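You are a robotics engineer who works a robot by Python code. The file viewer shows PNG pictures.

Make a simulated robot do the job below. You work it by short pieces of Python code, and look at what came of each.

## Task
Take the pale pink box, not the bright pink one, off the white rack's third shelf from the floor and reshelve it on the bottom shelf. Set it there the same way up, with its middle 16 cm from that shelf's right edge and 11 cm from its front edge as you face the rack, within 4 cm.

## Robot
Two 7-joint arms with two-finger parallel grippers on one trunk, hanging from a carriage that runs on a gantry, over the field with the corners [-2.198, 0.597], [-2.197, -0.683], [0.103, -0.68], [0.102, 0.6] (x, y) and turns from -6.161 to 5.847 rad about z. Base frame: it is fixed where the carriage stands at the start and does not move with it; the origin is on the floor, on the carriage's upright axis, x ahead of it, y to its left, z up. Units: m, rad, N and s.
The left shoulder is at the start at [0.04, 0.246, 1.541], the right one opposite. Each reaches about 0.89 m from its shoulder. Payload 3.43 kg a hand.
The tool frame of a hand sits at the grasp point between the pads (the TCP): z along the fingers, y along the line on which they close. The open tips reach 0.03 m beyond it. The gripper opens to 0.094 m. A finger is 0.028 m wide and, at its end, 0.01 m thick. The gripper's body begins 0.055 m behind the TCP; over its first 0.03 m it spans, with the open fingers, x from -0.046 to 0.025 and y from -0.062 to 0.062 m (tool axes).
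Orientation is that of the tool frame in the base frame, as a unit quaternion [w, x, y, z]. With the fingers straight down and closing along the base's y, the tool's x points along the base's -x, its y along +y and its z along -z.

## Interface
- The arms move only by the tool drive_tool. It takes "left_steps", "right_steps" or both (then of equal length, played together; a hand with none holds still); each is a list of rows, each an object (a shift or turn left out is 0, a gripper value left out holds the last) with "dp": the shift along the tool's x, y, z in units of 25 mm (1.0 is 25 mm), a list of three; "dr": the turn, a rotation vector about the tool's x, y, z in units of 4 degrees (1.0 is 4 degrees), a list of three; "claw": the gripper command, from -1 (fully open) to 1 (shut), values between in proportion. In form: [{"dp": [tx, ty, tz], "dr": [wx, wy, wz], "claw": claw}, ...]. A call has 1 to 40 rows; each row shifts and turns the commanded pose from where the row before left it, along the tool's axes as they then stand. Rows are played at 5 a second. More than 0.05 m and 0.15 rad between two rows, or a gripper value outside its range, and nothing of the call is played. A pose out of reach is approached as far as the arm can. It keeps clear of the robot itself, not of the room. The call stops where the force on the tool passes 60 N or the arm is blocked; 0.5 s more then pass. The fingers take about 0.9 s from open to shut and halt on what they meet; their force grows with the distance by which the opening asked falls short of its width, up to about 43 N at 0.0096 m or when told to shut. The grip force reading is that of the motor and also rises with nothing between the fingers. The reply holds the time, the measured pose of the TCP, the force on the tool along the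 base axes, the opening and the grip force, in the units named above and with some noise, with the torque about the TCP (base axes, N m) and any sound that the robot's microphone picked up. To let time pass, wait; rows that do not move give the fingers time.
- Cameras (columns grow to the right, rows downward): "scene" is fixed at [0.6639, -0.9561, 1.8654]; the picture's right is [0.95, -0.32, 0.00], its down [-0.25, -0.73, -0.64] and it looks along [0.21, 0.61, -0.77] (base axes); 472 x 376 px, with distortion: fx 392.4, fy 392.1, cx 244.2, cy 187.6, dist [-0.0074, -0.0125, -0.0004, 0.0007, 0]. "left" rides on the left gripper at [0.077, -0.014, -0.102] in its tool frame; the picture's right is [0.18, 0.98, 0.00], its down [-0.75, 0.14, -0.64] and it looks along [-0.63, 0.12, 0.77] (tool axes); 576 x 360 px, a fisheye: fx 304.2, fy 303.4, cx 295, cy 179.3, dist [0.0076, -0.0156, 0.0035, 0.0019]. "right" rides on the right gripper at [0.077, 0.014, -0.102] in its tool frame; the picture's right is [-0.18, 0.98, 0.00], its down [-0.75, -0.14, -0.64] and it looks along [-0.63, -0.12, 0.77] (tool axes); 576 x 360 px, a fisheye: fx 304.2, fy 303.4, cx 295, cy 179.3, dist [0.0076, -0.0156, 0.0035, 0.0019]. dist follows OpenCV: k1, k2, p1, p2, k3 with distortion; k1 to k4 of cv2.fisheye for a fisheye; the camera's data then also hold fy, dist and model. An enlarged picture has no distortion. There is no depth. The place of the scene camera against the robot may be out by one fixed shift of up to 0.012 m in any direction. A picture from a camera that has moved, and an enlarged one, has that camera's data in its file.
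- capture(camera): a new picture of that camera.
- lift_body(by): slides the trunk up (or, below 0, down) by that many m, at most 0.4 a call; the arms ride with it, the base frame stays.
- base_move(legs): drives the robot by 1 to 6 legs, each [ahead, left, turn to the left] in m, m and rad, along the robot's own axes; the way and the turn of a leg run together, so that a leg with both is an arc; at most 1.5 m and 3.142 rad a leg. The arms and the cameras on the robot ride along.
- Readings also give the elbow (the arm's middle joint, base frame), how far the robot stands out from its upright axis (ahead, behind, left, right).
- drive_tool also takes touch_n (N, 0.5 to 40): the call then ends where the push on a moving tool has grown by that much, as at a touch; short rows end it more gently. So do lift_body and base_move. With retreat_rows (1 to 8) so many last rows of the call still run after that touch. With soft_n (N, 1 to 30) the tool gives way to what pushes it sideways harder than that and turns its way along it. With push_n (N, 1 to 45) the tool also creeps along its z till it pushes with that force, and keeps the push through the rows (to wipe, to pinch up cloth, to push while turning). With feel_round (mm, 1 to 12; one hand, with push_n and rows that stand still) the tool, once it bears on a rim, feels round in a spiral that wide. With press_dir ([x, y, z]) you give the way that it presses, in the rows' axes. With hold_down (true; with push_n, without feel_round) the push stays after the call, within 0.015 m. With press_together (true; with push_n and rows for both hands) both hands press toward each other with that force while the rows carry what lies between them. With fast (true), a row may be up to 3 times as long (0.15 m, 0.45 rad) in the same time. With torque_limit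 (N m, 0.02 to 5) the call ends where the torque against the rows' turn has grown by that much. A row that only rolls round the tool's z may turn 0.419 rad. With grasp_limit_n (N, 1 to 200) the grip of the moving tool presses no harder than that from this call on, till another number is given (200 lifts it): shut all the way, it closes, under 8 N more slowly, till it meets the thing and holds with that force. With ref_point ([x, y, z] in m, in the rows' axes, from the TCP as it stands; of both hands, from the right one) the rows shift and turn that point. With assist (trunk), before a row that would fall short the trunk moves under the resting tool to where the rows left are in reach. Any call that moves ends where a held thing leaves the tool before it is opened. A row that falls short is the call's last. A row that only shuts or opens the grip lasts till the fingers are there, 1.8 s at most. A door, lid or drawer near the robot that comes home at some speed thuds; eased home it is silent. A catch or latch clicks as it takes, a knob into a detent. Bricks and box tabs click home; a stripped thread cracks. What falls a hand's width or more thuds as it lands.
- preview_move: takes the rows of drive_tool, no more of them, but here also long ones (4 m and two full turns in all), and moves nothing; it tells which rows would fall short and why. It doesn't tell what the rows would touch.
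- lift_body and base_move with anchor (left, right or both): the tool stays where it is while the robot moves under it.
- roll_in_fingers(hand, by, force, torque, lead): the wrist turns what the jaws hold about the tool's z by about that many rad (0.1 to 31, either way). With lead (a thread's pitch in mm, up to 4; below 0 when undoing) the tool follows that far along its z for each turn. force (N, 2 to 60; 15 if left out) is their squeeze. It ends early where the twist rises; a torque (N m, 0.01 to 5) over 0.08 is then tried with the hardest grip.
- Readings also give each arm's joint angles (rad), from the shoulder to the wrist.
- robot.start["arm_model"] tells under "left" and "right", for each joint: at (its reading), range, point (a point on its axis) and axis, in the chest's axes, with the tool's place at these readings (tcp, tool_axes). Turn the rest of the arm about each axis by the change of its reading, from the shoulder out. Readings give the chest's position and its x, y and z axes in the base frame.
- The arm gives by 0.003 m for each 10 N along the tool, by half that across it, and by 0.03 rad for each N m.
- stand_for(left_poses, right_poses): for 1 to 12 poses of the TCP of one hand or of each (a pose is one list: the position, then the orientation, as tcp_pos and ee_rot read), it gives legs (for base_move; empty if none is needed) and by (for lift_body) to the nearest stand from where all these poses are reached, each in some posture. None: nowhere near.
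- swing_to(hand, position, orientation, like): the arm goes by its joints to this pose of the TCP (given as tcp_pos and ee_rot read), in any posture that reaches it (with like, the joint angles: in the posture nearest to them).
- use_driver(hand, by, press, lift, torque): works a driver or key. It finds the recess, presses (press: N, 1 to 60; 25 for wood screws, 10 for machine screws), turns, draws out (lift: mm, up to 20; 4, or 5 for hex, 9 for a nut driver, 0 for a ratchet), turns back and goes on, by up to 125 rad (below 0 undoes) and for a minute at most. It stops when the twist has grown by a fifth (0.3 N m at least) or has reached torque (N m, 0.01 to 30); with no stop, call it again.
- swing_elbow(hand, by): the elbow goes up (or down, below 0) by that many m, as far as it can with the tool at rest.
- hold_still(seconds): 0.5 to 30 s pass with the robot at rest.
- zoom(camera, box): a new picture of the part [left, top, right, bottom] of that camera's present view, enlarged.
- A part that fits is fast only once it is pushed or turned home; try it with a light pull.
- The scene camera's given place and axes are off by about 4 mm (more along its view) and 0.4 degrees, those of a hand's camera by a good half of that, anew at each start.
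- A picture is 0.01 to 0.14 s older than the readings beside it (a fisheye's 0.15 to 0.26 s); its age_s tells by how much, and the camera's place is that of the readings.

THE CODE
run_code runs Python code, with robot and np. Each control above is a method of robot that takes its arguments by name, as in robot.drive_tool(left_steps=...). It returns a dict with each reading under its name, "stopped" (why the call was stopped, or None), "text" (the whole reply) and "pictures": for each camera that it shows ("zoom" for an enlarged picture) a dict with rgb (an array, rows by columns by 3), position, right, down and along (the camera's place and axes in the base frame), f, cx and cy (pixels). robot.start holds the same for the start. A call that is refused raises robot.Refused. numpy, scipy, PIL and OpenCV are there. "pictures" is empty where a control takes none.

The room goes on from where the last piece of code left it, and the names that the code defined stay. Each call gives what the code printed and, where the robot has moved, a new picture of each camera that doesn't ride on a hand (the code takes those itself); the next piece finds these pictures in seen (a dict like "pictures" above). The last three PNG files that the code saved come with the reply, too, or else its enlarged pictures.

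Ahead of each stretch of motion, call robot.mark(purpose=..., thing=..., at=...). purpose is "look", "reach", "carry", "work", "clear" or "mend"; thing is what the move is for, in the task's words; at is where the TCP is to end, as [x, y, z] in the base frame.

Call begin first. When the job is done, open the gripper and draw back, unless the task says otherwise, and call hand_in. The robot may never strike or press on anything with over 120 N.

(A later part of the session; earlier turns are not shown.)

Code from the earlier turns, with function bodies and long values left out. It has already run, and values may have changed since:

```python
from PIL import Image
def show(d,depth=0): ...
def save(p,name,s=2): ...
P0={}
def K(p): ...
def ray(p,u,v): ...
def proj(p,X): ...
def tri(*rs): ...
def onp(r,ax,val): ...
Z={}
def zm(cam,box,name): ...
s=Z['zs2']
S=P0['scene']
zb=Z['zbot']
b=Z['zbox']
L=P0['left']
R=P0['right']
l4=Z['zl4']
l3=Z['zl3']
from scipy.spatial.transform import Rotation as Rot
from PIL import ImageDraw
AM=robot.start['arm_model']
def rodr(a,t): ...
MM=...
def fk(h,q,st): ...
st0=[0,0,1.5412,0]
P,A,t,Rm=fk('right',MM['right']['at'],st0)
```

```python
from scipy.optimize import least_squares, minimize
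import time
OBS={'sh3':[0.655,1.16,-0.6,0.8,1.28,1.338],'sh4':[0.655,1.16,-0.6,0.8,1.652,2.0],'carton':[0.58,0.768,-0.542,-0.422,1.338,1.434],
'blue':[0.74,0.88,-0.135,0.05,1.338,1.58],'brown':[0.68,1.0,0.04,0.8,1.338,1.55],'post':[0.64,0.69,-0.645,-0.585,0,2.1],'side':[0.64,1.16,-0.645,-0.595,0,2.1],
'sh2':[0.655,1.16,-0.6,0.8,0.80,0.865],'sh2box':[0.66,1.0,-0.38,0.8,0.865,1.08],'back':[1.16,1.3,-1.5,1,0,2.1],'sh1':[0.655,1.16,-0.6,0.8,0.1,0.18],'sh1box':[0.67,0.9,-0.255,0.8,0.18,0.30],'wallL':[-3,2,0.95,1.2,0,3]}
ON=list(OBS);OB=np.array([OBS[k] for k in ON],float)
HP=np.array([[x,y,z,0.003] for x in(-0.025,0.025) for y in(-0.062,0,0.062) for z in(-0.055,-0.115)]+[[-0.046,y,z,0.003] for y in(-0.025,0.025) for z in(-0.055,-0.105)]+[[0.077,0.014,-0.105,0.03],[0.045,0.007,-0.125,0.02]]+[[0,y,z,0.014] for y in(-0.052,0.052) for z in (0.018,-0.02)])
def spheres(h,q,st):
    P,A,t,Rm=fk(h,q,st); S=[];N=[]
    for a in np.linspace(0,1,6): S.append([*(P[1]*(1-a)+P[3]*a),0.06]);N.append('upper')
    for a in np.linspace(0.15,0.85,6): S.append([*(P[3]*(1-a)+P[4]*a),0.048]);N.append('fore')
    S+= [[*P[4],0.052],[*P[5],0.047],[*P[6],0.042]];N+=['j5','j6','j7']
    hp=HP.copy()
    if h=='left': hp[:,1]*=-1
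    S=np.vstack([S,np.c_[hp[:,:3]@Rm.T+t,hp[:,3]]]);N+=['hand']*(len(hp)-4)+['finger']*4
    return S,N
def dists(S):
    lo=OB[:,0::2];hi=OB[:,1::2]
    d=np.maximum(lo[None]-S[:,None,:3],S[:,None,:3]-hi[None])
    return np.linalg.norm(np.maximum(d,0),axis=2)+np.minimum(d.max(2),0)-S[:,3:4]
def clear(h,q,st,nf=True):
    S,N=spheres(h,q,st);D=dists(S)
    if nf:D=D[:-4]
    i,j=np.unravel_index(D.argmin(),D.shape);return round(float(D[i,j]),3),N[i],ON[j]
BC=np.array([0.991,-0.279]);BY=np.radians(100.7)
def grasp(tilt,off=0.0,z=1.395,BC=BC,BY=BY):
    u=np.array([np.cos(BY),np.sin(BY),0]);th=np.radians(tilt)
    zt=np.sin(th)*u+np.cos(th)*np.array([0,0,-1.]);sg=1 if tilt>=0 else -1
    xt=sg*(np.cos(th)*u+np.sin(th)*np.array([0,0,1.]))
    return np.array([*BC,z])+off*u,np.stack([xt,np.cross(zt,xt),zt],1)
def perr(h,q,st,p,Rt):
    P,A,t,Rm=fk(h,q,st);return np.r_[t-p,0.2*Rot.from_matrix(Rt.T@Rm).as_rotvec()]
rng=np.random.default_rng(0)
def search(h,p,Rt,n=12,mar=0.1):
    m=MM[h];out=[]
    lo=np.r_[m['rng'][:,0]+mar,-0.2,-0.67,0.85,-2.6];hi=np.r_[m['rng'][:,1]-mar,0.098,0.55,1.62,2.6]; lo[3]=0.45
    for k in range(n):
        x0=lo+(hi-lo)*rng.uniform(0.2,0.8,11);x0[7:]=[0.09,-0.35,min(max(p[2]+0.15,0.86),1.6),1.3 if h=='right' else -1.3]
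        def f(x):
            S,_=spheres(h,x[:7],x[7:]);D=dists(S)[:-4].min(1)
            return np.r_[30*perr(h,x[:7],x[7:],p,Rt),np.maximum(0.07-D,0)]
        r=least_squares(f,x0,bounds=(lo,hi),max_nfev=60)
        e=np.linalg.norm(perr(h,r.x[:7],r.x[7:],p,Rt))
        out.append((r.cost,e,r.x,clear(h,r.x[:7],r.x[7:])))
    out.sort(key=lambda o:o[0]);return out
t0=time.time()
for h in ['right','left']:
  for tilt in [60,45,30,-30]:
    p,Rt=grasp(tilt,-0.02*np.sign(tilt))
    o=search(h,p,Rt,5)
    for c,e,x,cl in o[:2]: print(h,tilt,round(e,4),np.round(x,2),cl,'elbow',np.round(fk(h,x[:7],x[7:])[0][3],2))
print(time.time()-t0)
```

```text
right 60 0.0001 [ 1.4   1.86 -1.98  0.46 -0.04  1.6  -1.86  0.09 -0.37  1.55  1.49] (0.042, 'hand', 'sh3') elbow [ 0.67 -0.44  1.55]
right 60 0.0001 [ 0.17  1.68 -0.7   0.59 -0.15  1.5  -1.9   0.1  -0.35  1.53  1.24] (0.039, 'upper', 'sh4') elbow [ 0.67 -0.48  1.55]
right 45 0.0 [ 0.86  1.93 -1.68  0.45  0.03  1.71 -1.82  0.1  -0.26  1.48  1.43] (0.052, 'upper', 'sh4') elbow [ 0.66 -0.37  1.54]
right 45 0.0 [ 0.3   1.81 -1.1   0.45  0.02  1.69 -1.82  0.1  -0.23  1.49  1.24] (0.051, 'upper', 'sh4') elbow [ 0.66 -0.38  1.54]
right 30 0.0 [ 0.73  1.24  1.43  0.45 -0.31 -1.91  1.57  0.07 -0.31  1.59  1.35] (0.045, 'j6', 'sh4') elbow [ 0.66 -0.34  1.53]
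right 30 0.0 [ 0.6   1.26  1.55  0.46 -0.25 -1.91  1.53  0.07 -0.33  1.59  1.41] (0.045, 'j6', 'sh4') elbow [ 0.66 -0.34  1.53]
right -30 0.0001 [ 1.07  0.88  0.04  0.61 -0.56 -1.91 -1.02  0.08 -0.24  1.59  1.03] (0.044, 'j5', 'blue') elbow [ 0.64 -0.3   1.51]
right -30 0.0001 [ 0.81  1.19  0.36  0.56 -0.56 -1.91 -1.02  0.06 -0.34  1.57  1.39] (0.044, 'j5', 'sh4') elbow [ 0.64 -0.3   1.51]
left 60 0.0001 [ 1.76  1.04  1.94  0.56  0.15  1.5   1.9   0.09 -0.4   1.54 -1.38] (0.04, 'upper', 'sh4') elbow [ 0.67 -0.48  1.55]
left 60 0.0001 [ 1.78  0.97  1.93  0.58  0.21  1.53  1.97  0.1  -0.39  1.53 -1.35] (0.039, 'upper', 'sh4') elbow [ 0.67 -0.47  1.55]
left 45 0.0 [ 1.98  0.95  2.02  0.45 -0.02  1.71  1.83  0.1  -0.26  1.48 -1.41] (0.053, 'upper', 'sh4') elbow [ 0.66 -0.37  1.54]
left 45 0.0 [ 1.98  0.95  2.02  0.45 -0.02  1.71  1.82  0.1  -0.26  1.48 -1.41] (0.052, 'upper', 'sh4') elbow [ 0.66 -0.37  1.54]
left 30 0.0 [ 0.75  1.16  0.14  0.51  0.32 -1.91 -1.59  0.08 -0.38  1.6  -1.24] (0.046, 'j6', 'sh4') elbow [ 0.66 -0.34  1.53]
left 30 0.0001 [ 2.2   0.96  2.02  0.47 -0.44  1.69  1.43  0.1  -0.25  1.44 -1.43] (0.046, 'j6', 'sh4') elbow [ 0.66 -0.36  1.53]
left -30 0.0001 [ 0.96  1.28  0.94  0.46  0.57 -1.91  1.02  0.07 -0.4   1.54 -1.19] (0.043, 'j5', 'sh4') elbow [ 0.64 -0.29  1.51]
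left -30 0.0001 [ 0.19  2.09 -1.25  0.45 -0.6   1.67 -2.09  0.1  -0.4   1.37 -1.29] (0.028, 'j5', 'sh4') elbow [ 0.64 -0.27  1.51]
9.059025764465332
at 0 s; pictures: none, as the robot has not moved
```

```python
def quat(Rm):
    x,y,z,w=Rot.from_matrix(Rm).as_quat();return [float(w),float(x),float(y),float(z)]
def qmat(q): return Rot.from_quat([q[1],q[2],q[3],q[0]]).as_matrix()
pg,Rg=grasp(55,-0.027,1.395)
print(pg,Rg)
for dx in [0,0.01,0.02,0.03]:
    try:
        r=robot.stand_for(right_poses=[[*(pg+[dx,0,0]).tolist(),*quat(Rg)],[*(pg+[dx,0,0.065]).tolist(),*quat(Rg)]]);print(dx,r)
    except robot.Refused as e: print('ref',e)
r=robot.preview_move(right_steps=[{'dp':[0,0,-1]}]*3);print(r)
```

```text
[ 0.996  -0.3055  1.395 ] [[-0.1065  0.9826 -0.1521]
 [ 0.5636  0.1857  0.8049]
 [ 0.8192  0.     -0.5736]]
0 {'stopped': None, 'text': 'legs: None\nby: None', 'legs': None, 'by': None, 'pictures': {}}
0.01 {'stopped': None, 'text': 'legs: None\nby: None', 'legs': None, 'by': None, 'pictures': {}}
0.02 {'stopped': None, 'text': 'legs: None\nby: None', 'legs': None, 'by': None, 'pictures': {}}
0.03 {'stopped': None, 'text': 'legs: None\nby: None', 'legs': None, 'by': None, 'pictures': {}}
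{'stopped': None, 'text': "right hand would fall short: row 2, 3 (row 2: the arm would meet the robot's body; short by 0.008 m and 0.0 rad; another posture of the arm reaches the last pose; with assist the robot looks for a place from which the rows are in reach)", 'right hand would fall short': "row 2, 3 (row 2: the arm would meet the robot's body; short by 0.008 m and 0.0 rad; another posture of the arm reaches the last pose; with assist the robot looks for a place from which the rows are in reach)", 'pictures': {}}
at 0 s; pictures: scene
```

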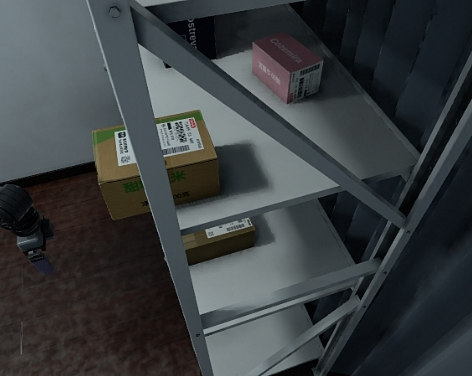

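```python
for dx in [0,-0.02,-0.05,-0.1,-0.15,-0.2,-0.25]:
    r=robot.stand_for(right_poses=[[*(pg+[dx,0,0]).tolist(),*quat(Rg)]]);print(dx,r['text'].replace('\n',' '))
def rows_to(p0,R0,p1,R1,n):
    rows=[];rv=Rot.from_matrix(R0.T@R1).as_rotvec()/n;Rc=R0.copy();dp=(np.array(p1)-p0)/n
    for i in range(n):
        rows.append({'dp':(Rc.T@dp/0.025).tolist(),'dr':(np.degrees(rv)/4).tolist()});Rc=Rc@Rot.from_rotvec(rv).as_matrix()
    return rows
p0=np.array(robot.start['right_tcp_pos']);R0=qmat(robot.start['right_ee_rot'])
for dx in [0,0.01,0.02,0.03]:
    st=[0.098,-0.33,1.50,1.41]
    Rz=rodr([0,0,1],-st[3]);pr=Rz@(pg+[dx,0,0]-st[:3])+[0,0,1.5412];Rr=Rz@Rg
    r=robot.preview_move(right_steps=rows_to(p0,R0,pr,Rr,20));print(dx,pr,r['text'])
    print('   ',robot.stand_for(right_poses=[[*pr.tolist(),*quat(Rr)]])['text'].replace('\n',' '))
```

```text
0 legs: None by: None
-0.02 legs: [[0.103, -0.4503, 0.0], [0.0, 0.0, 1.571]] by: 0.0
-0.05 legs: [[0.1028, -0.3003, 0.0], [0.0, 0.0, 1.047]] by: 0.0
-0.1 legs: [[0.1028, -0.3003, 0.0], [0.0, 0.0, 1.047]] by: 0.0
-0.15 legs: [[0.1027, -0.2253, 0.0], [0.0, 0.0, 1.047]] by: 0.0
-0.2 legs: [[0.1027, -0.2253, 0.0], [0.0, 0.0, 0.524]] by: 0.0
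-0.25 legs: [[0.1026, -0.0753, 0.0], [0.0, 0.0, 0.524]] by: 0.0
0 [ 0.1679 -0.8825  1.4362] right hand would fall short: row 2, 3, 4, 5, 6, 7, 8, 9, 10, 11, 12, 13, 14, 15, 16, 17, 18, 19, 20 (row 2: the arm would meet the robot's body; short by 0.014 m and 0.052 rad; another posture of the arm reaches the last pose; with assist the robot looks for a place from which the rows are in reach)
    legs: [[0.0, -0.15, 0.0]] by: 0.0
0.01 [ 0.1695 -0.8924  1.4362] right hand would fall short: row 2, 3, 4, 5, 6, 7, 8, 9, 10, 11, 12, 13, 14, 15, 16, 17, 18, 19, 20 (row 2: the arm would meet the robot's body; short by 0.014 m and 0.052 rad; another posture of the arm reaches the last pose; with assist the robot looks for a place from which the rows are in reach)
    legs: [[0.0, -0.15, 0.0]] by: 0.0
0.02 [ 0.1711 -0.9023  1.4362] right hand would fall short: row 2, 3, 4, 5, 6, 7, 8, 9, 10, 11, 12, 13, 14, 15, 16, 17, 18, 19, 20 (row 2: the arm would meet the robot's body; short by 0.014 m and 0.052 rad; no clear posture reaches the last pose from here; it does with the tool turned by [-0.279, -0.105, -0.436] rad about the base axes; with assist the robot looks for a place from which the rows are in reach)
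    legs: [[0.0, -0.15, 0.0]] by: 0.0
0.03 [ 0.1727 -0.9121  1.4362] right hand would fall short: row 2, 3, 4, 5, 6, 7, 8, 9, 10, 11, 12, 13, 14, 15, 16, 17, 18, 19, 20 (row 2: the arm would meet the robot's body; short by 0.015 m and 0.052 rad; no clear posture reaches the last pose from here; it does with the tool turned by [-0.279, -0.105, -0.436] rad about the base axes; with assist the robot looks for a place from which the rows are in reach)
    legs: [[0.0, -0.15, 0.0]] by: 0.0
at 0 s; pictures: scene
```

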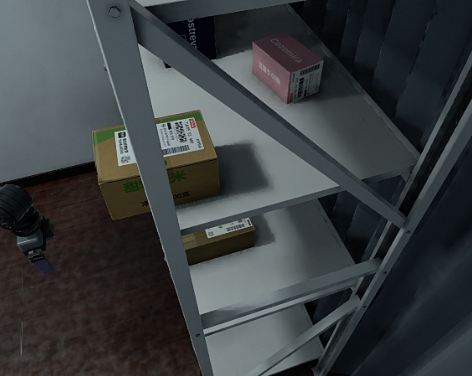

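```python
def boxc(x,z0):
    cx,cy,yaw,Lx,W,H=x;u=np.array([np.cos(yaw),np.sin(yaw),0]);w=np.array([np.sin(yaw),-np.cos(yaw),0])
    return {(a,b_,c):np.array([cx,cy,z0])+a*Lx/2*u+b_*W/2*w+[0,0,c*H] for a in(-1,1) for b_ in(-1,1) for c in(0,1)}
obsb={(1,-1,0):(78,220),(-1,-1,0):(221,352),(-1,1,0):(360,305),(1,-1,1):(79,91),(-1,-1,1):(234,219),(-1,1,1):(376,170),(1,1,1):(212,51)}
def f(x):
    C=boxc(x,1.34);return np.concatenate([proj(Z['zbox'],C[k])[0]-v for k,v in obsb.items()])
r=least_squares(f,[0.99,-0.28,1.75,0.136,0.085,0.078]);print(r.x,np.degrees(r.x[2]),np.round(r.fun,1));BX=r.x
def ik(h,st,p,Rt,q0,fix=None):
    m=MM[h];lo=m['rng'][:,0]+0.005;hi=m['rng'][:,1]-0.005;q0=np.clip(q0,lo+1e-4,hi-1e-4)
    def f(q):
        e=100*perr(h,q,st,p,Rt)
        return np.r_[e,0.003*(q-q0),[] if fix is None else [3*(q[fix[0]]-fix[1])]]
    r=least_squares(f,q0,bounds=(lo,hi),max_nfev=100);return r.x,np.linalg.norm(perr(h,r.x,st,p,Rt))
for tilt in [50,55]:
  pg,Rg=grasp(tilt,-0.025,1.397,BX[:2],BX[2])
  for yb,zb_ in [(-0.34,1.50),(-0.40,1.50),(-0.46,1.52)]:
    st=[0.10,yb,zb_,1.41]
    for nm,q0 in [('+',[0.86,1.8,-1.68,0.6,0.03,1.6,-1.82]),('-',[0.73,1.3,1.6,0.6,0,-1.9,1.57])]:
      for dz in [0.065,0]:
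        q,e=ik('right',st,pg+[0,0,dz],Rg,np.array(q0),(4,0.0))
        print(tilt,yb,zb_,nm,dz,round(e,4),np.round(q,2),clear('right',q,st),np.round(fk('right',q,st)[0][3],3))
```

```text
[ 0.989  -0.2788  1.7916  0.1375  0.0849  0.0773] 102.65198600316091 [-0.4  0.2  0.7  2.6 -6.1 -3.8  0.9 -0.1  1.4  4.   0.9  0.3  2.3 -3.9]
50 -0.34 1.5 + 0.065 0.0 [ 0.61  1.95 -1.3   0.56  0.    1.67 -1.72] (0.009, 'upper', 'sh4') [ 0.664 -0.44   1.583]
50 -0.34 1.5 + 0 0.0 [ 0.77  1.91 -1.49  0.63  0.    1.57 -1.8 ] (0.031, 'upper', 'sh4') [ 0.666 -0.448  1.561]
50 -0.34 1.5 - 0.065 0.0083 [ 2.92  1.46 -0.48  0.04 -0.   -1.98  1.42] (0.021, 'j6', 'sh4') [ 0.678 -0.409  1.556]
50 -0.34 1.5 - 0 0.0118 [ 2.02  1.54  0.39  0.04 -0.   -1.93  1.35] (0.03, 'upper', 'carton') [ 0.682 -0.409  1.525]
50 -0.4 1.5 + 0.065 0.0 [ 0.47  1.94 -1.13  0.65  0.    1.56 -1.66] (-0.0, 'upper', 'sh4') [ 0.666 -0.484  1.592]
50 -0.4 1.5 + 0 0.0 [ 0.61  1.89 -1.31  0.7   0.    1.47 -1.74] (0.023, 'upper', 'sh4') [ 0.67  -0.491  1.569]
50 -0.4 1.5 - 0.065 0.0143 [ 1.91  1.39  0.54  0.18 -0.   -2.    1.48] (0.02, 'j6', 'sh4') [ 0.687 -0.421  1.54 ]
50 -0.4 1.5 - 0 0.0169 [ 1.22  1.34  1.21  0.31 -0.   -2.    1.41] (0.002, 'upper', 'carton') [ 0.69  -0.404  1.493]
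50 -0.46 1.52 + 0.065 0.0 [ 0.3   1.9  -0.96  0.69  0.    1.45 -1.63] (-0.015, 'upper', 'sh4') [ 0.673 -0.521  1.607]
50 -0.46 1.52 + 0 0.0 [ 0.41  1.83 -1.1   0.72  0.    1.37 -1.7 ] (0.001, 'upper', 'post') [ 0.678 -0.524  1.581]
50 -0.46 1.52 - 0.065 0.0144 [ 1.46  1.23  0.98  0.39 -0.   -2.    1.52] (0.021, 'j6', 'sh4') [ 0.688 -0.423  1.528]
50 -0.46 1.52 - 0 0.0112 [ 1.12  1.13  1.3   0.56 -0.   -2.    1.44] (-0.013, 'upper', 'carton') [ 0.682 -0.402  1.476]
55 -0.34 1.5 + 0.065 0.0 [ 0.73  1.92 -1.33  0.52  0.    1.69 -1.71] (0.023, 'upper', 'sh4') [ 0.666 -0.443  1.569]
55 -0.34 1.5 + 0 0.0 [ 0.92  1.88 -1.56  0.58  0.    1.61 -1.79] (0.042, 'upper', 'carton') [ 0.668 -0.451  1.545]
55 -0.34 1.5 - 0.065 0.0067 [ 2.96  1.48 -0.45  0.05  0.02 -1.99  1.41] (0.034, 'j6', 'sh4') [ 0.678 -0.413  1.549]
55 -0.34 1.5 - 0 0.0092 [ 1.14  1.56  1.36  0.04 -0.   -1.94  1.35] (0.023, 'upper', 'carton') [ 0.681 -0.415  1.517]
55 -0.4 1.5 + 0.065 0.0 [ 0.59  1.91 -1.17  0.63  0.    1.57 -1.66] (0.013, 'upper', 'sh4') [ 0.668 -0.49   1.579]
55 -0.4 1.5 + 0 0.0 [ 0.76  1.86 -1.38  0.67  0.    1.5  -1.74] (0.029, 'upper', 'post') [ 0.671 -0.496  1.554]
55 -0.4 1.5 - 0.065 0.012 [ 2.31  1.44  0.23  0.04 -0.   -1.93  1.48] (0.034, 'j6', 'sh4') [ 0.683 -0.446  1.548]
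55 -0.4 1.5 - 0 0.0152 [ 1.19  1.35  1.32  0.29 -0.   -2.    1.4 ] (-0.002, 'upper', 'carton') [ 0.689 -0.41   1.491]
55 -0.46 1.52 + 0.065 0.0 [ 0.43  1.87 -1.01  0.68  0.    1.46 -1.63] (-0.004, 'upper', 'post') [ 0.674 -0.529  1.594]
55 -0.46 1.52 + 0 0.0 [ 0.59  1.8  -1.2   0.7   0.    1.4  -1.71] (-0.006, 'upper', 'post') [ 0.679 -0.531  1.566]
55 -0.46 1.52 - 0.065 0.0139 [ 1.45  1.24  1.07  0.38 -0.   -2.    1.51] (0.03, 'upper', 'carton') [ 0.688 -0.428  1.525]
55 -0.46 1.52 - 0 0.0105 [ 1.13  1.14  1.38  0.53 -0.   -2.    1.43] (-0.015, 'upper', 'carton') [ 0.683 -0.407  1.477]
at 0 s; pictures: none, as the robot has not moved
```

```python
BC=BX[:2];BY=np.radians(102.0)
pg,Rg=grasp(55,-0.025,1.397,BC,BY);ph=pg+[0,0,0.065]
stG=np.array([0.101,-0.365,1.475,1.36])
qh,e=ik('right',stG,ph,Rg,np.array([0.5,1.8,-1.2,0.6,0.03,1.6,-1.7]),(4,0.0));print(qh,e,clear('right',qh,stG),fk('right',qh,stG)[0])
qg,e=ik('right',stG,pg,Rg,qh);print(qg,e,clear('right',qg,stG),fk('right',qg,stG)[0][3])
for q5 in [-0.6,-0.4,-0.2,0,0.2,0.4,0.6]:
    for P_ in (ph,pg):
        q,e=ik('right',stG,P_,Rg,qh,(4,q5));print(q5,round(e,4),np.round(q,2),clear('right',q,stG),np.round(fk('right',q,stG)[0][3],3))
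q0=np.array(robot.start['right_joint angles'])
for st in ([0,0,1.541,0],[-0.38,-0.365,1.475,1.36]):
    print(st)
    for s_ in np.linspace(0,1,11):
        q=q0+(qh-q0)*s_;P,A,t,Rm=fk('right',q,st);print('  ',round(s_,1),t,P[3],clear('right',q,st,False))
```

```text
[ 0.4874  1.92   -1.0546  0.595   0.      1.6284 -1.6417] 1.6525035303239041e-09 (0.027, 'j5', 'sh4') [[ 0.2787 -0.3621  1.475 ]
 [ 0.3501 -0.3774  1.475 ]
 [ 0.4401 -0.4133  1.5057]
 [ 0.6646 -0.4741  1.562 ]
 [ 0.949  -0.465   1.573 ]
 [ 1.0265 -0.4555  1.571 ]
 [ 1.0171 -0.4114  1.5395]]
[ 0.646   1.8805 -1.2509  0.6709 -0.0269  1.5372 -1.7465] 5.1889676119662865e-09 (0.03, 'upper', 'carton') [ 0.6667 -0.4833  1.5407]
-0.6 0.0 [ 0.04  1.88 -0.7   0.37 -0.6   1.76 -2.2 ] (0.0, 'j5', 'sh4') [ 0.676 -0.426  1.559]
-0.6 0.0 [ 0.3   1.83 -0.91  0.51 -0.6   1.62 -2.26] (0.027, 'upper', 'carton') [ 0.677 -0.447  1.541]
-0.4 0.0 [ 0.29  1.91 -0.88  0.51 -0.4   1.67 -2.01] (0.007, 'j5', 'sh4') [ 0.669 -0.453  1.567]
-0.4 0.0 [ 0.49  1.86 -1.07  0.61 -0.4   1.57 -2.08] (0.031, 'upper', 'carton') [ 0.671 -0.467  1.544]
-0.2 0.0 [ 0.41  1.92 -0.98  0.58 -0.2   1.64 -1.82] (0.016, 'j5', 'sh4') [ 0.665 -0.467  1.567]
-0.2 0.0 [ 0.59  1.88 -1.18  0.66 -0.2   1.54 -1.9 ] (0.031, 'upper', 'carton') [ 0.668 -0.478  1.544]
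0 0.0 [ 0.49  1.92 -1.05  0.6   0.    1.63 -1.64] (0.027, 'j5', 'sh4') [ 0.665 -0.474  1.562]
0 0.0 [ 0.65  1.88 -1.26  0.67 -0.    1.54 -1.72] (0.029, 'upper', 'carton') [ 0.667 -0.484  1.54 ]
0.2 0.0 [ 0.53  1.9  -1.1   0.58  0.2   1.64 -1.46] (0.034, 'j6', 'sh4') [ 0.666 -0.476  1.554]
0.2 0.0 [ 0.7   1.87 -1.33  0.66  0.2   1.54 -1.55] (0.026, 'upper', 'carton') [ 0.667 -0.486  1.533]
0.4 0.0 [ 0.56  1.86 -1.11  0.51  0.4   1.67 -1.28] (0.029, 'upper', 'carton') [ 0.67  -0.472  1.541]
0.4 0.0 [ 0.75  1.84 -1.38  0.61  0.4   1.57 -1.37] (0.019, 'upper', 'carton') [ 0.67  -0.483  1.522]
0.6 0.0 [ 0.52  1.77 -1.02  0.37  0.6   1.76 -1.08] (0.015, 'upper', 'carton') [ 0.679 -0.454  1.519]
0.6 0.0 [ 0.82  1.78 -1.43  0.51  0.6   1.62 -1.18] (0.005, 'upper', 'carton') [ 0.675 -0.473  1.505]
[0, 0, 1.541, 0]
   0.0 [ 0.3528 -0.2993  0.9995] [ 0.0078 -0.2611  1.2026] (0.251, 'j6', 'carton')
   0.1 [ 0.4233 -0.381   1.0011] [ 0.0313 -0.3208  1.2091] (0.196, 'hand', 'sh2box')
   0.2 [ 0.4919 -0.4516  1.0269] [ 0.0541 -0.3781  1.2277] (0.136, 'finger', 'post')
   0.3 [ 0.5484 -0.5092  1.0659] [ 0.0738 -0.4314  1.2576] (0.066, 'finger', 'post')
   0.4 [ 0.5848 -0.559   1.1089] [ 0.0885 -0.479   1.2976] (0.024, 'finger', 'post')
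   0.5 [ 0.5962 -0.6098  1.1522] [ 0.0965 -0.5193  1.346 ] (-0.001, 'finger', 'post')
   0.6 [ 0.5802 -0.6677  1.1991] [ 0.0966 -0.5509  1.4006] (0.023, 'finger', 'post')
   0.7 [ 0.5357 -0.732   1.2564] [ 0.0879 -0.5729  1.4588] (0.084, 'finger', 'post')
   0.8 [ 0.4631 -0.7946  1.3304] [ 0.0704 -0.5843  1.5179] (0.183, 'finger', 'post')
   0.9 [ 0.3651 -0.8421  1.4225] [ 0.0445 -0.5847  1.5752] (0.298, 'finger', 'post')
   1.0 [ 0.2473 -0.8605  1.528 ] [ 0.0113 -0.5739  1.628 ] (0.418, 'finger', 'post')
[-0.38, -0.365, 1.475, 1.36]
   0.0 [-0.0135 -0.0827  0.9335] [-0.1231 -0.412   1.1366] (0.605, 'hand', 'sh2box')
   0.1 [ 0.0811 -0.0308  0.9351] [-0.0598 -0.4015  1.1431] (0.51, 'finger', 'sh2box')
   0.2 [0.1645 0.0216 0.9609] [ 0.0011 -0.3912  1.1617] (0.437, 'finger', 'sh2box')
   0.3 [0.2326 0.0647 0.9999] [ 0.0573 -0.3831  1.1916] (0.389, 'finger', 'sh2box')
   0.4 [0.289  0.0899 1.0429] [ 0.1069 -0.3786  1.2316] (0.337, 'finger', 'sh2box')
   0.5 [0.3411 0.0904 1.0862] [ 0.148  -0.3792  1.28  ] (0.269, 'finger', 'sh2box')
   0.6 [0.3943 0.0626 1.1331] [ 0.1789 -0.3858  1.3346] (0.207, 'finger', 'sh2box')
   0.7 [0.4479 0.0056 1.1904] [ 0.1986 -0.3989  1.3928] (0.143, 'hand', 'sh3')
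   0.8 [ 0.494  -0.0784  1.2644] [ 0.2061 -0.4184  1.4519] (0.085, 'hand', 'sh3')
   0.9 [ 0.5199 -0.1842  1.3565] [ 0.2011 -0.4438  1.5092] (0.037, 'j6', 'carton')
   1.0 [ 0.5132 -0.3032  1.462 ] [ 0.1836 -0.4741  1.562 ] (0.053, 'hand', 'carton')
at 0 s; pictures: none, as the robot has not moved
```

```python
def brief(r):
    print('stopped',r['stopped'])
    for k in ['t','right_tcp_pos','right_ee_rot','right_ft_force','right_torque','right_finger_gap','right_grasp_force','right_joint angles','right_elbow','left_tcp_pos','robot x, y, heading','chest position','stands out','trunk travel left (down, up)']:
        if k in r: print(k,r[k])
    ex=[l for l in r['text'].split('\n') if not l.startswith(('left_','right_','t:','chest','stands','robot x','trunk travel'))]
    if ex: print(ex)
def stand(r):
    a=np.array(r['chest axes']);return np.array([*r['chest position'],np.arctan2(a[0][1],a[0][0])])
def leg(st,tgt):
    th=tgt[2]-st[3];d=np.array([tgt[0]-st[0],tgt[1]-st[1],0]);k=1 if abs(th)<1e-6 else (th/2)/np.sin(th/2)
    v=rodr([0,0,1],-st[3]-th/2)@d*k;return [float(v[0]),float(v[1]),float(th)]
robot.mark(purpose='reach',thing='pale pink box',at=pg.round(3).tolist())
lg=leg(stand(robot.start),[-0.42,-0.355,1.36]);print(lg)
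r=robot.base_move(legs=[lg]);brief(r)
if r['stopped'] is None:
    r=robot.lift_body(by=1.478-r['chest position'][2]);brief(r)
print(stand(r))
```

```text
[-0.5940073640450173, -0.013934387545582598, 1.36]
stopped None
t 3.8
right_tcp_pos [-0.0552, -0.0749, 1.0013]
right_ee_rot [0.0, -0.629, 0.778, 0.0]
right_ft_force [-0.2, -0.1, 0.1]
right_torque [0.0, -0.04, 0.01]
right_finger_gap 0.0939
right_grasp_force 0.0
right_joint angles [-0.187, 0.047, -0.03, 1.808, 0.709, -1.634, -0.67]
right_elbow [-0.1647, -0.4038, 1.2032]
left_tcp_pos [-0.363, 0.1538, 1.636]
robot x, y, heading [-0.4225, -0.3579, 1.362]
chest position [-0.4229, -0.3587, 1.5411]
stands out [0.567, 0.094, 0.314, 0.362]
trunk travel left (down, up) [-0.694, 0.087]
['cut short: leg 1']
stopped None
t 5.2
right_tcp_pos [-0.0563, -0.0745, 0.9365]
right_ee_rot [0.0, -0.629, 0.777, 0.0]
right_ft_force [0.0, -0.1, -1.0]
right_torque [0.0, -0.01, -0.02]
right_finger_gap 0.0939
right_grasp_force 0.0
right_joint angles [-0.187, 0.047, -0.03, 1.808, 0.709, -1.635, -0.67]
right_elbow [-0.1644, -0.4049, 1.1377]
left_tcp_pos [-0.3637, 0.1532, 1.573]
robot x, y, heading [-0.4226, -0.3581, 1.362]
chest position [-0.4217, -0.3584, 1.4778]
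stands out [0.567, 0.094, 0.315, 0.361]
trunk travel left (down, up) [-0.631, 0.15]
[-0.4217 -0.3584  1.4778  1.3602]
at 5 s; pictures: scene
```

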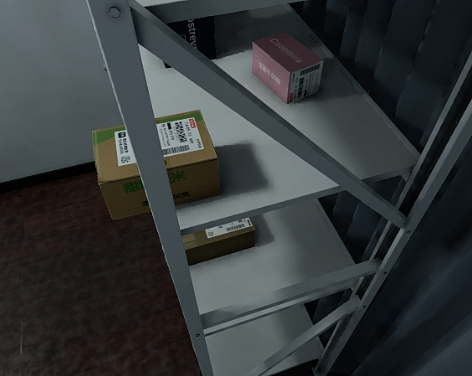

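```python
last=r
P1={}
for c in ['left','right']:
    P1[c]=robot.capture(camera=c)['pictures'][c]; save(P1[c],c+'1.png',1.6)
p=zm('scene',[246,28,330,108],'zbox2')
im=Image.fromarray(p['rgb']).resize((944,752),Image.LANCZOS).point(lambda v:min(255,300*(v/255)**0.6));im.save('zbox2.png')
```

```text
zbox2 {'position': array([ 0.6639, -0.9561,  1.8654]), 'right': array([ 0.9469, -0.3215,  0.    ]), 'down': array([-0.2471, -0.7278, -0.6398]), 'along': array([ 0.2057,  0.6058, -0.7686]), 'f': 1838.8, 'cx': 30.6, 'cy': 749.4, 'age_s': 0.08, 'rgb': (376, 472, 3)}
at 5 s; pictures: left1.png, right1.png, zbox2.png
```

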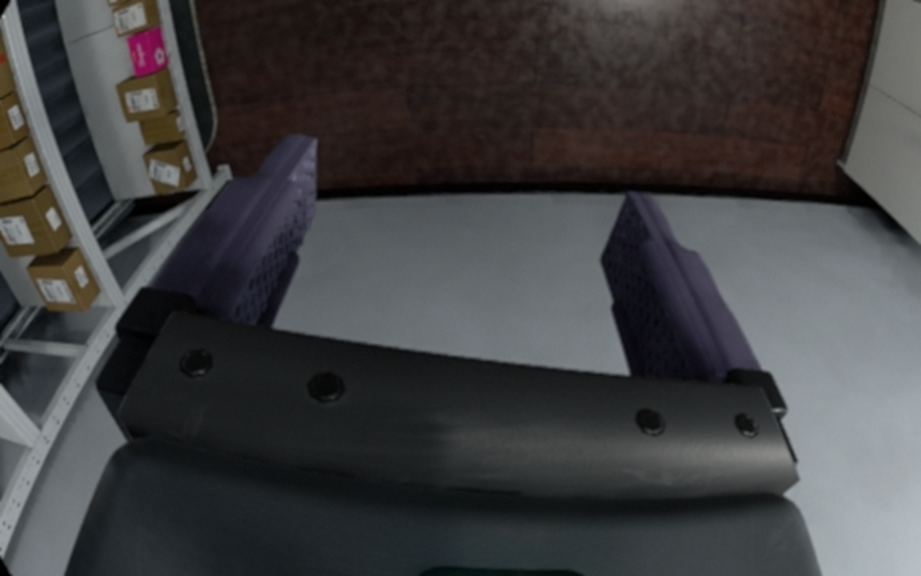

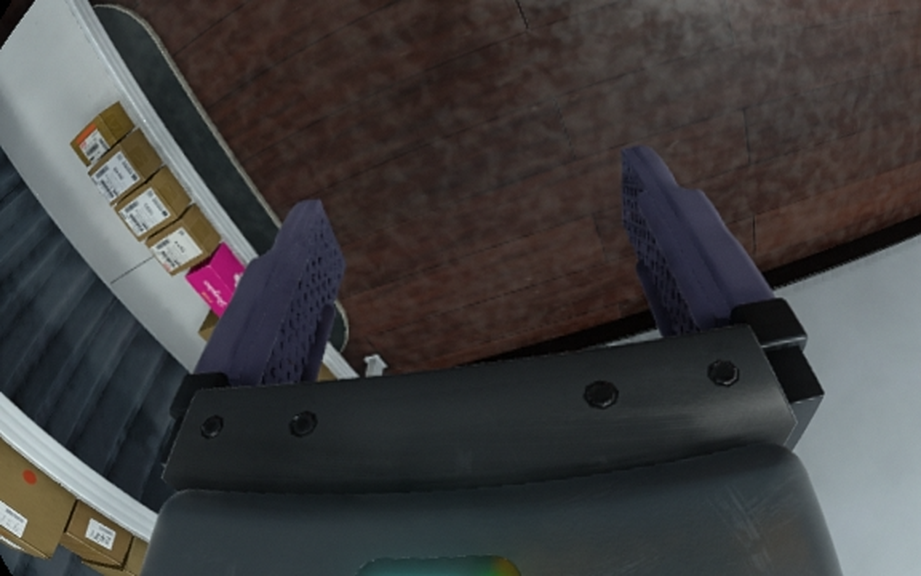

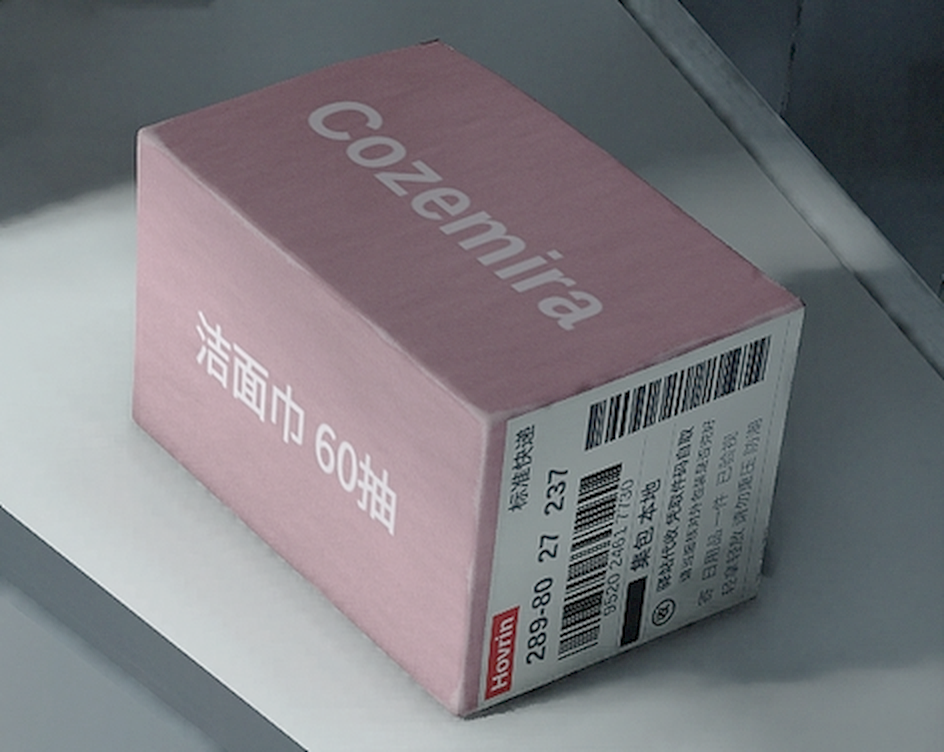

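```python
st=stand(last)
pp=ph-[0.101-st[0],0,0]
qp,e=ik('right',st,pp,Rg,qh,(4,0.08));print(pp,qp,e,clear('right',qp,[0.101,*st[1:]]))
r=robot.swing_to(hand='right',position=pp.tolist(),orientation=quat(Rg),like=qp.tolist());brief(r);last=r
st=stand(r);q=np.array(r['right_joint angles'])
print(fk('right',q,st)[2])
for x in np.linspace(st[0],0.102,12): print(round(x,3),clear('right',q,[x,*st[1:]],False))
P2=robot.capture(camera='right')['pictures']['right'];save(P2,'right2.png',1.6)
```

```text
[ 0.4715 -0.3032  1.462 ] [ 0.5335  1.9131 -1.1042  0.5865  0.08    1.6381 -1.579 ] 9.858666883757295e-10 (0.031, 'j5', 'sh4')
stopped None
t 11.3
right_tcp_pos [0.4704, -0.304, 1.4612]
right_ee_rot [-0.36, 0.559, 0.689, 0.289]
right_ft_force [0.2, 0.7, -0.4]
right_torque [0.03, 0.0, 0.0]
right_finger_gap 0.0939
right_grasp_force 0.0
right_joint angles [0.532, 1.902, -1.101, 0.567, 0.099, 1.649, -1.559]
right_elbow [0.142, -0.4698, 1.5574]
left_tcp_pos [-0.3637, 0.1532, 1.5725]
robot x, y, heading [-0.4226, -0.3581, 1.362]
chest position [-0.4226, -0.3583, 1.4796]
stands out [0.567, 0.094, 0.314, 0.984]
trunk travel left (down, up) [-0.631, 0.15]
[ 0.4716 -0.3038  1.4633]
-0.423 (0.078, 'hand', 'carton')
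-0.375 (0.052, 'hand', 'carton')
-0.327 (0.05, 'hand', 'carton')
-0.28 (0.033, 'j6', 'sh4')
-0.232 (0.033, 'j6', 'sh4')
-0.184 (0.032, 'j5', 'sh4')
-0.136 (0.032, 'j5', 'sh4')
-0.089 (0.032, 'j5', 'sh4')
-0.041 (0.032, 'j5', 'sh4')
0.007 (0.032, 'j5', 'sh4')
0.054 (0.032, 'j5', 'sh4')
0.102 (0.032, 'j5', 'sh4')
at 11 s; pictures: scene, right2.png
```

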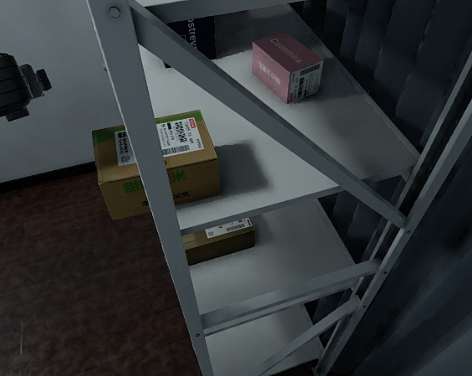

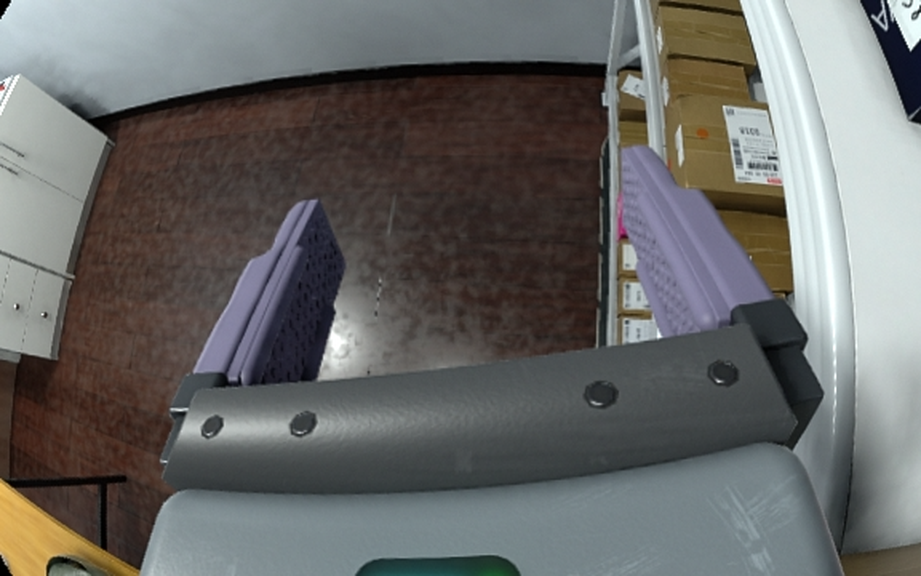

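```python
def xz(r1,r2):
    (o1,d1),(o2,d2)=r1,r2
    t=np.linalg.solve(np.array([[d1[0],-d2[0]],[d1[2],-d2[2]]]),(o2-o1)[[0,2]]);return o1+t[0]*d1,o2+t[1]*d2
a=xz(ray(P2,846/1.6,250/1.6),ray(Z['zl3'],135,104));print('seam sh3',a)
if abs(a[0][2]-1.338)<0.012:
    r=robot.base_move(legs=[leg(stand(last),[-0.022,-0.358,1.360])]);brief(r);last=r
    P3=robot.capture(camera='right')['pictures']['right'];save(P3,'right3.png',2)
```

```text
seam sh3 (array([ 0.6671, -0.2439,  1.3423]), array([ 0.6671, -0.0697,  1.3423]))
stopped None
t 13.9
right_tcp_pos [0.8673, -0.2921, 1.4611]
right_ee_rot [-0.359, 0.555, 0.693, 0.288]
right_ft_force [-0.2, 0.2, -0.9]
right_torque [-0.04, -0.01, -0.02]
right_finger_gap 0.0939
right_grasp_force 0.1
right_joint angles [0.529, 1.904, -1.103, 0.572, 0.103, 1.644, -1.56]
right_elbow [0.5381, -0.4606, 1.557]
left_tcp_pos [0.0272, 0.1564, 1.5736]
robot x, y, heading [-0.0264, -0.3564, 1.368]
chest position [-0.0276, -0.3552, 1.4781]
stands out [0.567, 0.094, 0.314, 0.984]
trunk travel left (down, up) [-0.632, 0.149]
at 14 s; pictures: scene, right3.png
```

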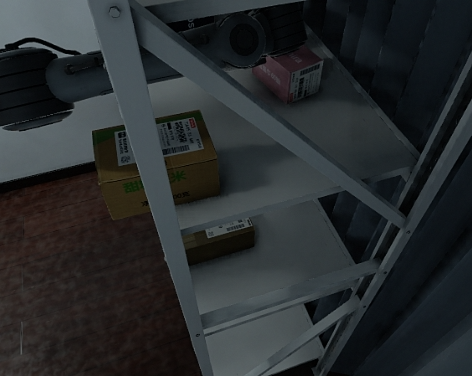

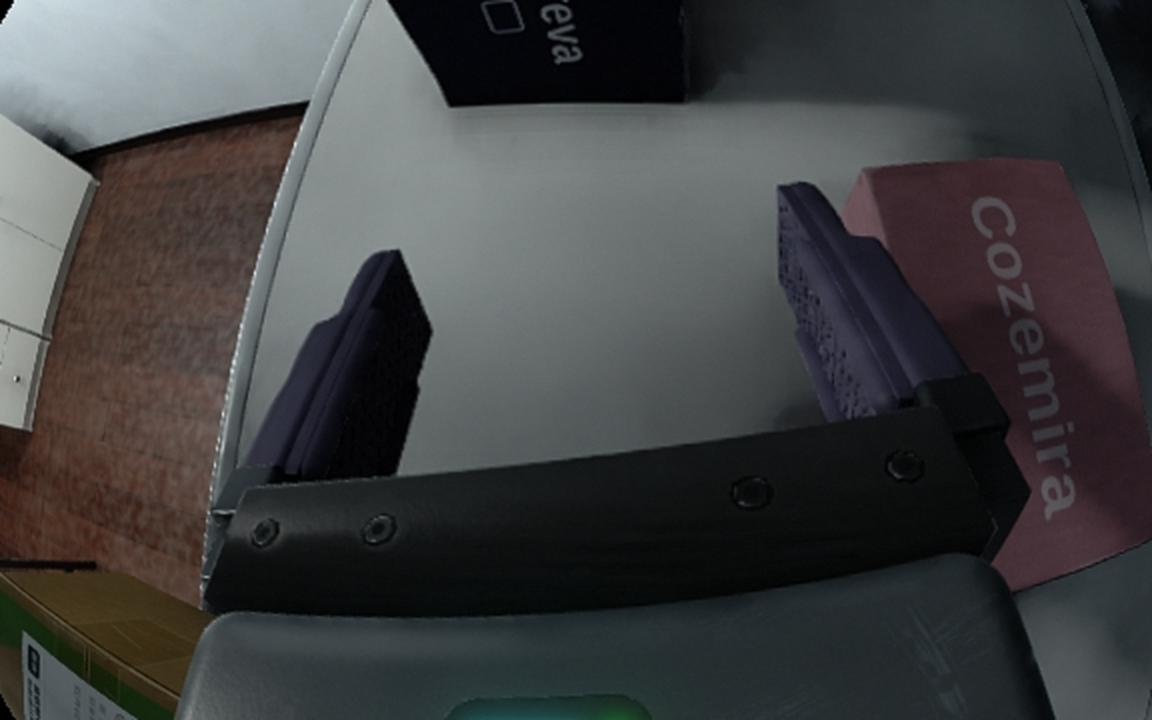

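```python
b2=Z['zbox2']
print('FL top',tri(ray(P3,865/2,169/2),ray(b2,139/2,131/2)))
print('BL top',tri(ray(P3,1060/2,162/2),ray(b2,438/2,40/2)))
print('C tip',tri(ray(P3,1003/2,228/2),ray(b2,375/2,128/2)))
print('a end',tri(ray(P3,1046/2,520/2),ray(b2,570/2,329/2)))
for z in (1.418,1.422):
  print(z,[onp(ray(P3,u/2,v/2),2,z) for u,v in [(865,169),(1060,162),(1100,265),(1140,400),(1150,540),(1015,591),(890,240)]])
print('blue',[onp(ray(P3,u/2,v/2),2,1.342) for u,v in [(450,105),(687,101)]])
print('carton',[onp(ray(P3,u/2,v/2),2,1.433) for u,v in [(5,572),(175,680)]])
def overlay(p,h,q,st,name,gam=0.5):
    im=Image.fromarray(p['rgb']).resize((p['rgb'].shape[1]*2,p['rgb'].shape[0]*2),Image.LANCZOS).point(lambda v:255*(v/255)**gam); d=ImageDraw.Draw(im)
    P,A,t,Rm=fk(h,q,st)
    d.line([tuple(x) for x in proj(p,np.vstack([P[2:],t]))*2],fill='red')
    for c,rr in zip(P[3:6],(0.06,0.052,0.047)):
        v=c-p['position'];v/=np.linalg.norm(v);e1=np.cross(v,[0,0,1]);e1/=np.linalg.norm(e1);e2=np.cross(v,e1)
        d.line([tuple(x) for x in proj(p,[c+rr*(np.cos(a)*e1+np.sin(a)*e2) for a in np.linspace(0,6.29,40)])*2],fill='yellow')
    for i in (3,4,5): d.line([tuple(x) for x in proj(p,[P[i]-0.05*A[i],P[i]+0.05*A[i]])*2],fill='cyan')
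    im.save(name)
p=zm('scene',[0,0,190,150],'zel');overlay(p,'right',np.array(last['right_joint angles']),stand(last),'zel.png')
p=zm('scene',[160,0,330,120],'zwr');overlay(p,'right',np.array(last['right_joint angles']),stand(last),'zwr.png')
print(fk('right',np.array(last['right_joint angles']),stand(last))[1])
```

```text
FL top (array([ 0.9401, -0.2116,  1.4109]), [0.004, 0.004])
BL top (array([ 1.0174, -0.2027,  1.4178]), [0.0041, 0.0041])
C tip (array([ 0.9896, -0.2308,  1.4141]), [0.0028, 0.0028])
a end (array([ 0.9974, -0.3251,  1.4175]), [0.0035, 0.0035])
1.418 [array([ 0.9419, -0.2171,  1.418 ]), array([ 1.0225, -0.2009,  1.418 ]), array([ 1.0317, -0.2405,  1.418 ]), array([ 1.0439, -0.2868,  1.418 ]), array([ 1.0487, -0.333 ,  1.418 ]), array([ 0.9916, -0.3462,  1.418 ]), array([ 0.9482, -0.2421,  1.418 ])]
1.422 [array([ 0.9406, -0.2197,  1.422 ]), array([ 1.0193, -0.2039,  1.422 ]), array([ 1.0282, -0.2426,  1.422 ]), array([ 1.0402, -0.2878,  1.422 ]), array([ 1.0449, -0.3328,  1.422 ]), array([ 0.9891, -0.3457,  1.422 ]), array([ 0.9468, -0.2441,  1.422 ])]
blue [array([ 0.755 , -0.1342,  1.342 ]), array([ 0.8795, -0.1343,  1.342 ])]
carton [array([ 0.5989, -0.4122,  1.433 ]), array([ 0.733 , -0.4124,  1.433 ])]
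zel {'position': array([ 0.6639, -0.9561,  1.8654]), 'right': array([ 0.9469, -0.3215,  0.    ]), 'down': array([-0.2471, -0.7278, -0.6398]), 'along': array([ 0.2057,  0.6058, -0.7686]), 'f': 961.3, 'cx': 604.7, 'cy': 466.3, 'age_s': 0.045, 'rgb': (376, 472, 3)}
zwr {'position': array([ 0.6639, -0.9561,  1.8654]), 'right': array([ 0.9469, -0.3215,  0.    ]), 'down': array([-0.2471, -0.7278, -0.6398]), 'along': array([ 0.2057,  0.6058, -0.7686]), 'f': 1086.7, 'cx': 233.9, 'cy': 542.4, 'age_s': 0.045, 'rgb': (376, 472, 3)}
[[ 0.9798 -0.1999  0.    ]
 [-0.1726 -0.8459 -0.5047]
 [ 0.893  -0.3506  0.2823]
 [-0.0334  0.5738  0.8183]
 [ 0.1059 -0.8121  0.5738]
 [-0.1353  0.5599  0.8174]
 [-0.1777  0.798  -0.5759]]
at 14 s; pictures: zel.png, zwr.png
```

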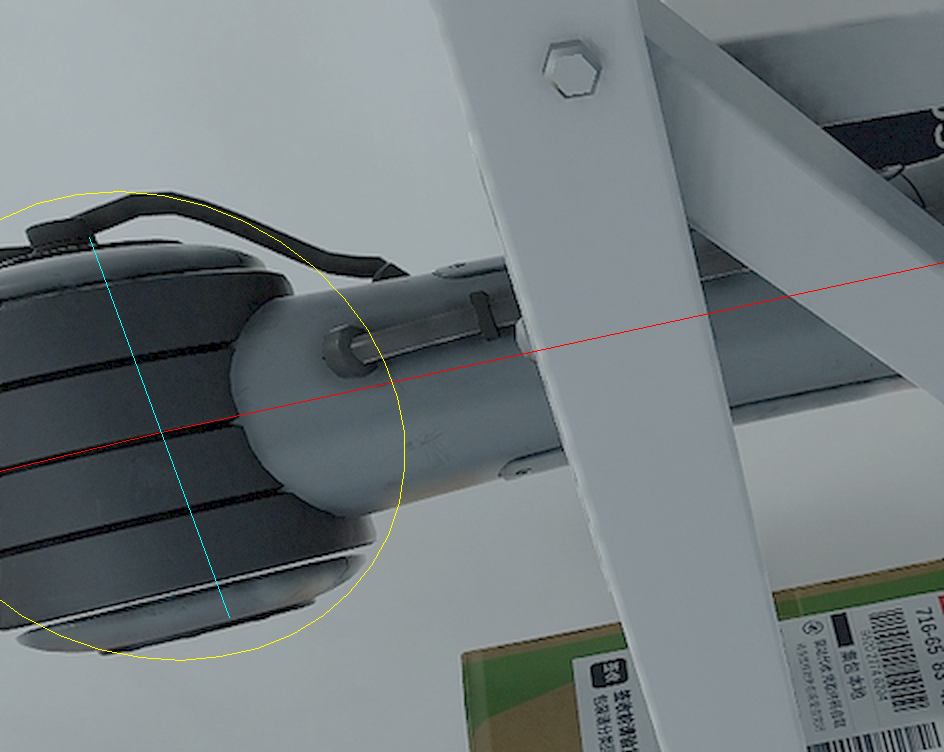

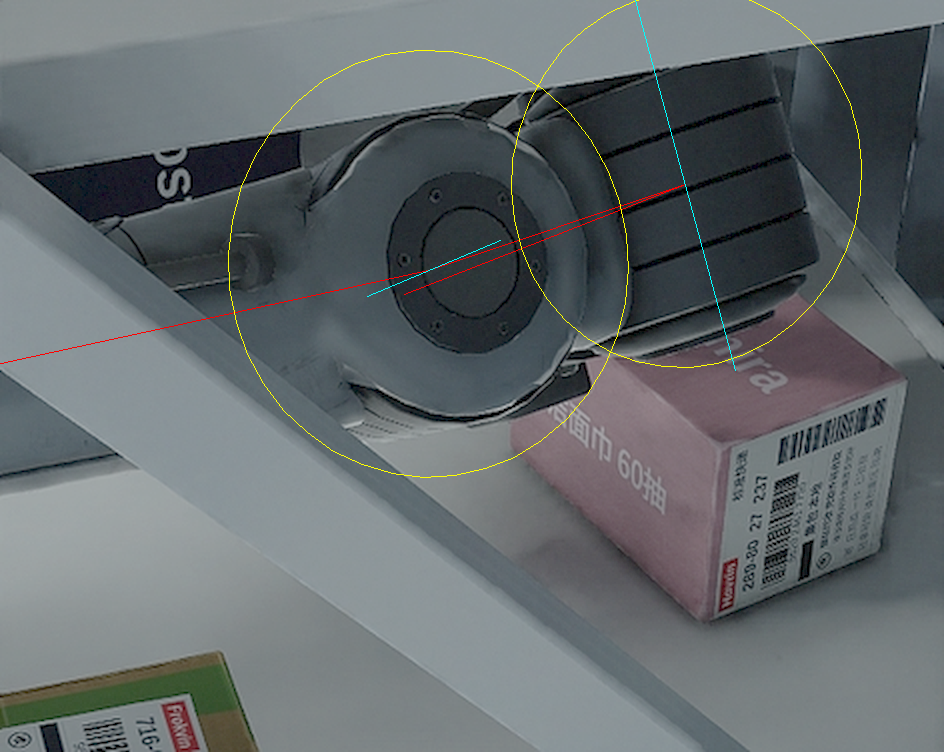

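```python
st=stand(last);print(st)
r=robot.base_move(legs=[leg(st,[0.1025,-0.363,st[3]])]);brief(r);last=r
P4=robot.capture(camera='right')['pictures']['right']
im=Image.fromarray(P4['rgb']).resize((1152,720),Image.LANCZOS).point(lambda v:255*(v/255)**0.6);im.save('right4.png')
p=zm('right',[180,50,440,260],'zh');Image.fromarray(p['rgb']).resize((1152,1152),Image.LANCZOS).point(lambda v:255*(v/255)**0.55).save('zh.png')
```

```text
[-0.0276 -0.3552  1.4781  1.3695]
stopped None
t 15.4
right_tcp_pos [0.9972, -0.301, 1.4634]
right_ee_rot [-0.359, 0.555, 0.693, 0.288]
right_ft_force [0.4, -0.2, 0.4]
right_torque [-0.03, -0.01, -0.01]
right_finger_gap 0.0939
right_grasp_force 0.1
right_joint angles [0.529, 1.904, -1.103, 0.572, 0.103, 1.644, -1.56]
right_elbow [0.6703, -0.4672, 1.5577]
left_tcp_pos [0.1578, 0.1486, 1.5728]
robot x, y, heading [0.1015, -0.3599, 1.372]
chest position [0.1039, -0.3632, 1.4792]
stands out [0.567, 0.094, 0.314, 0.984]
trunk travel left (down, up) [-0.632, 0.149]
zh {'position': array([ 1.0201, -0.3365,  1.5838]), 'right': array([ 0.983 ,  0.1095, -0.147 ]), 'down': array([ 0.0709, -0.9669, -0.2453]), 'along': array([-0.1691,  0.2307, -0.9582]), 'f': 589.0, 'cx': 249.8, 'cy': 346.5, 'age_s': 0.194, 'rgb': (576, 576, 3)}
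at 15 s; pictures: scene, right4.png, zh.png
```

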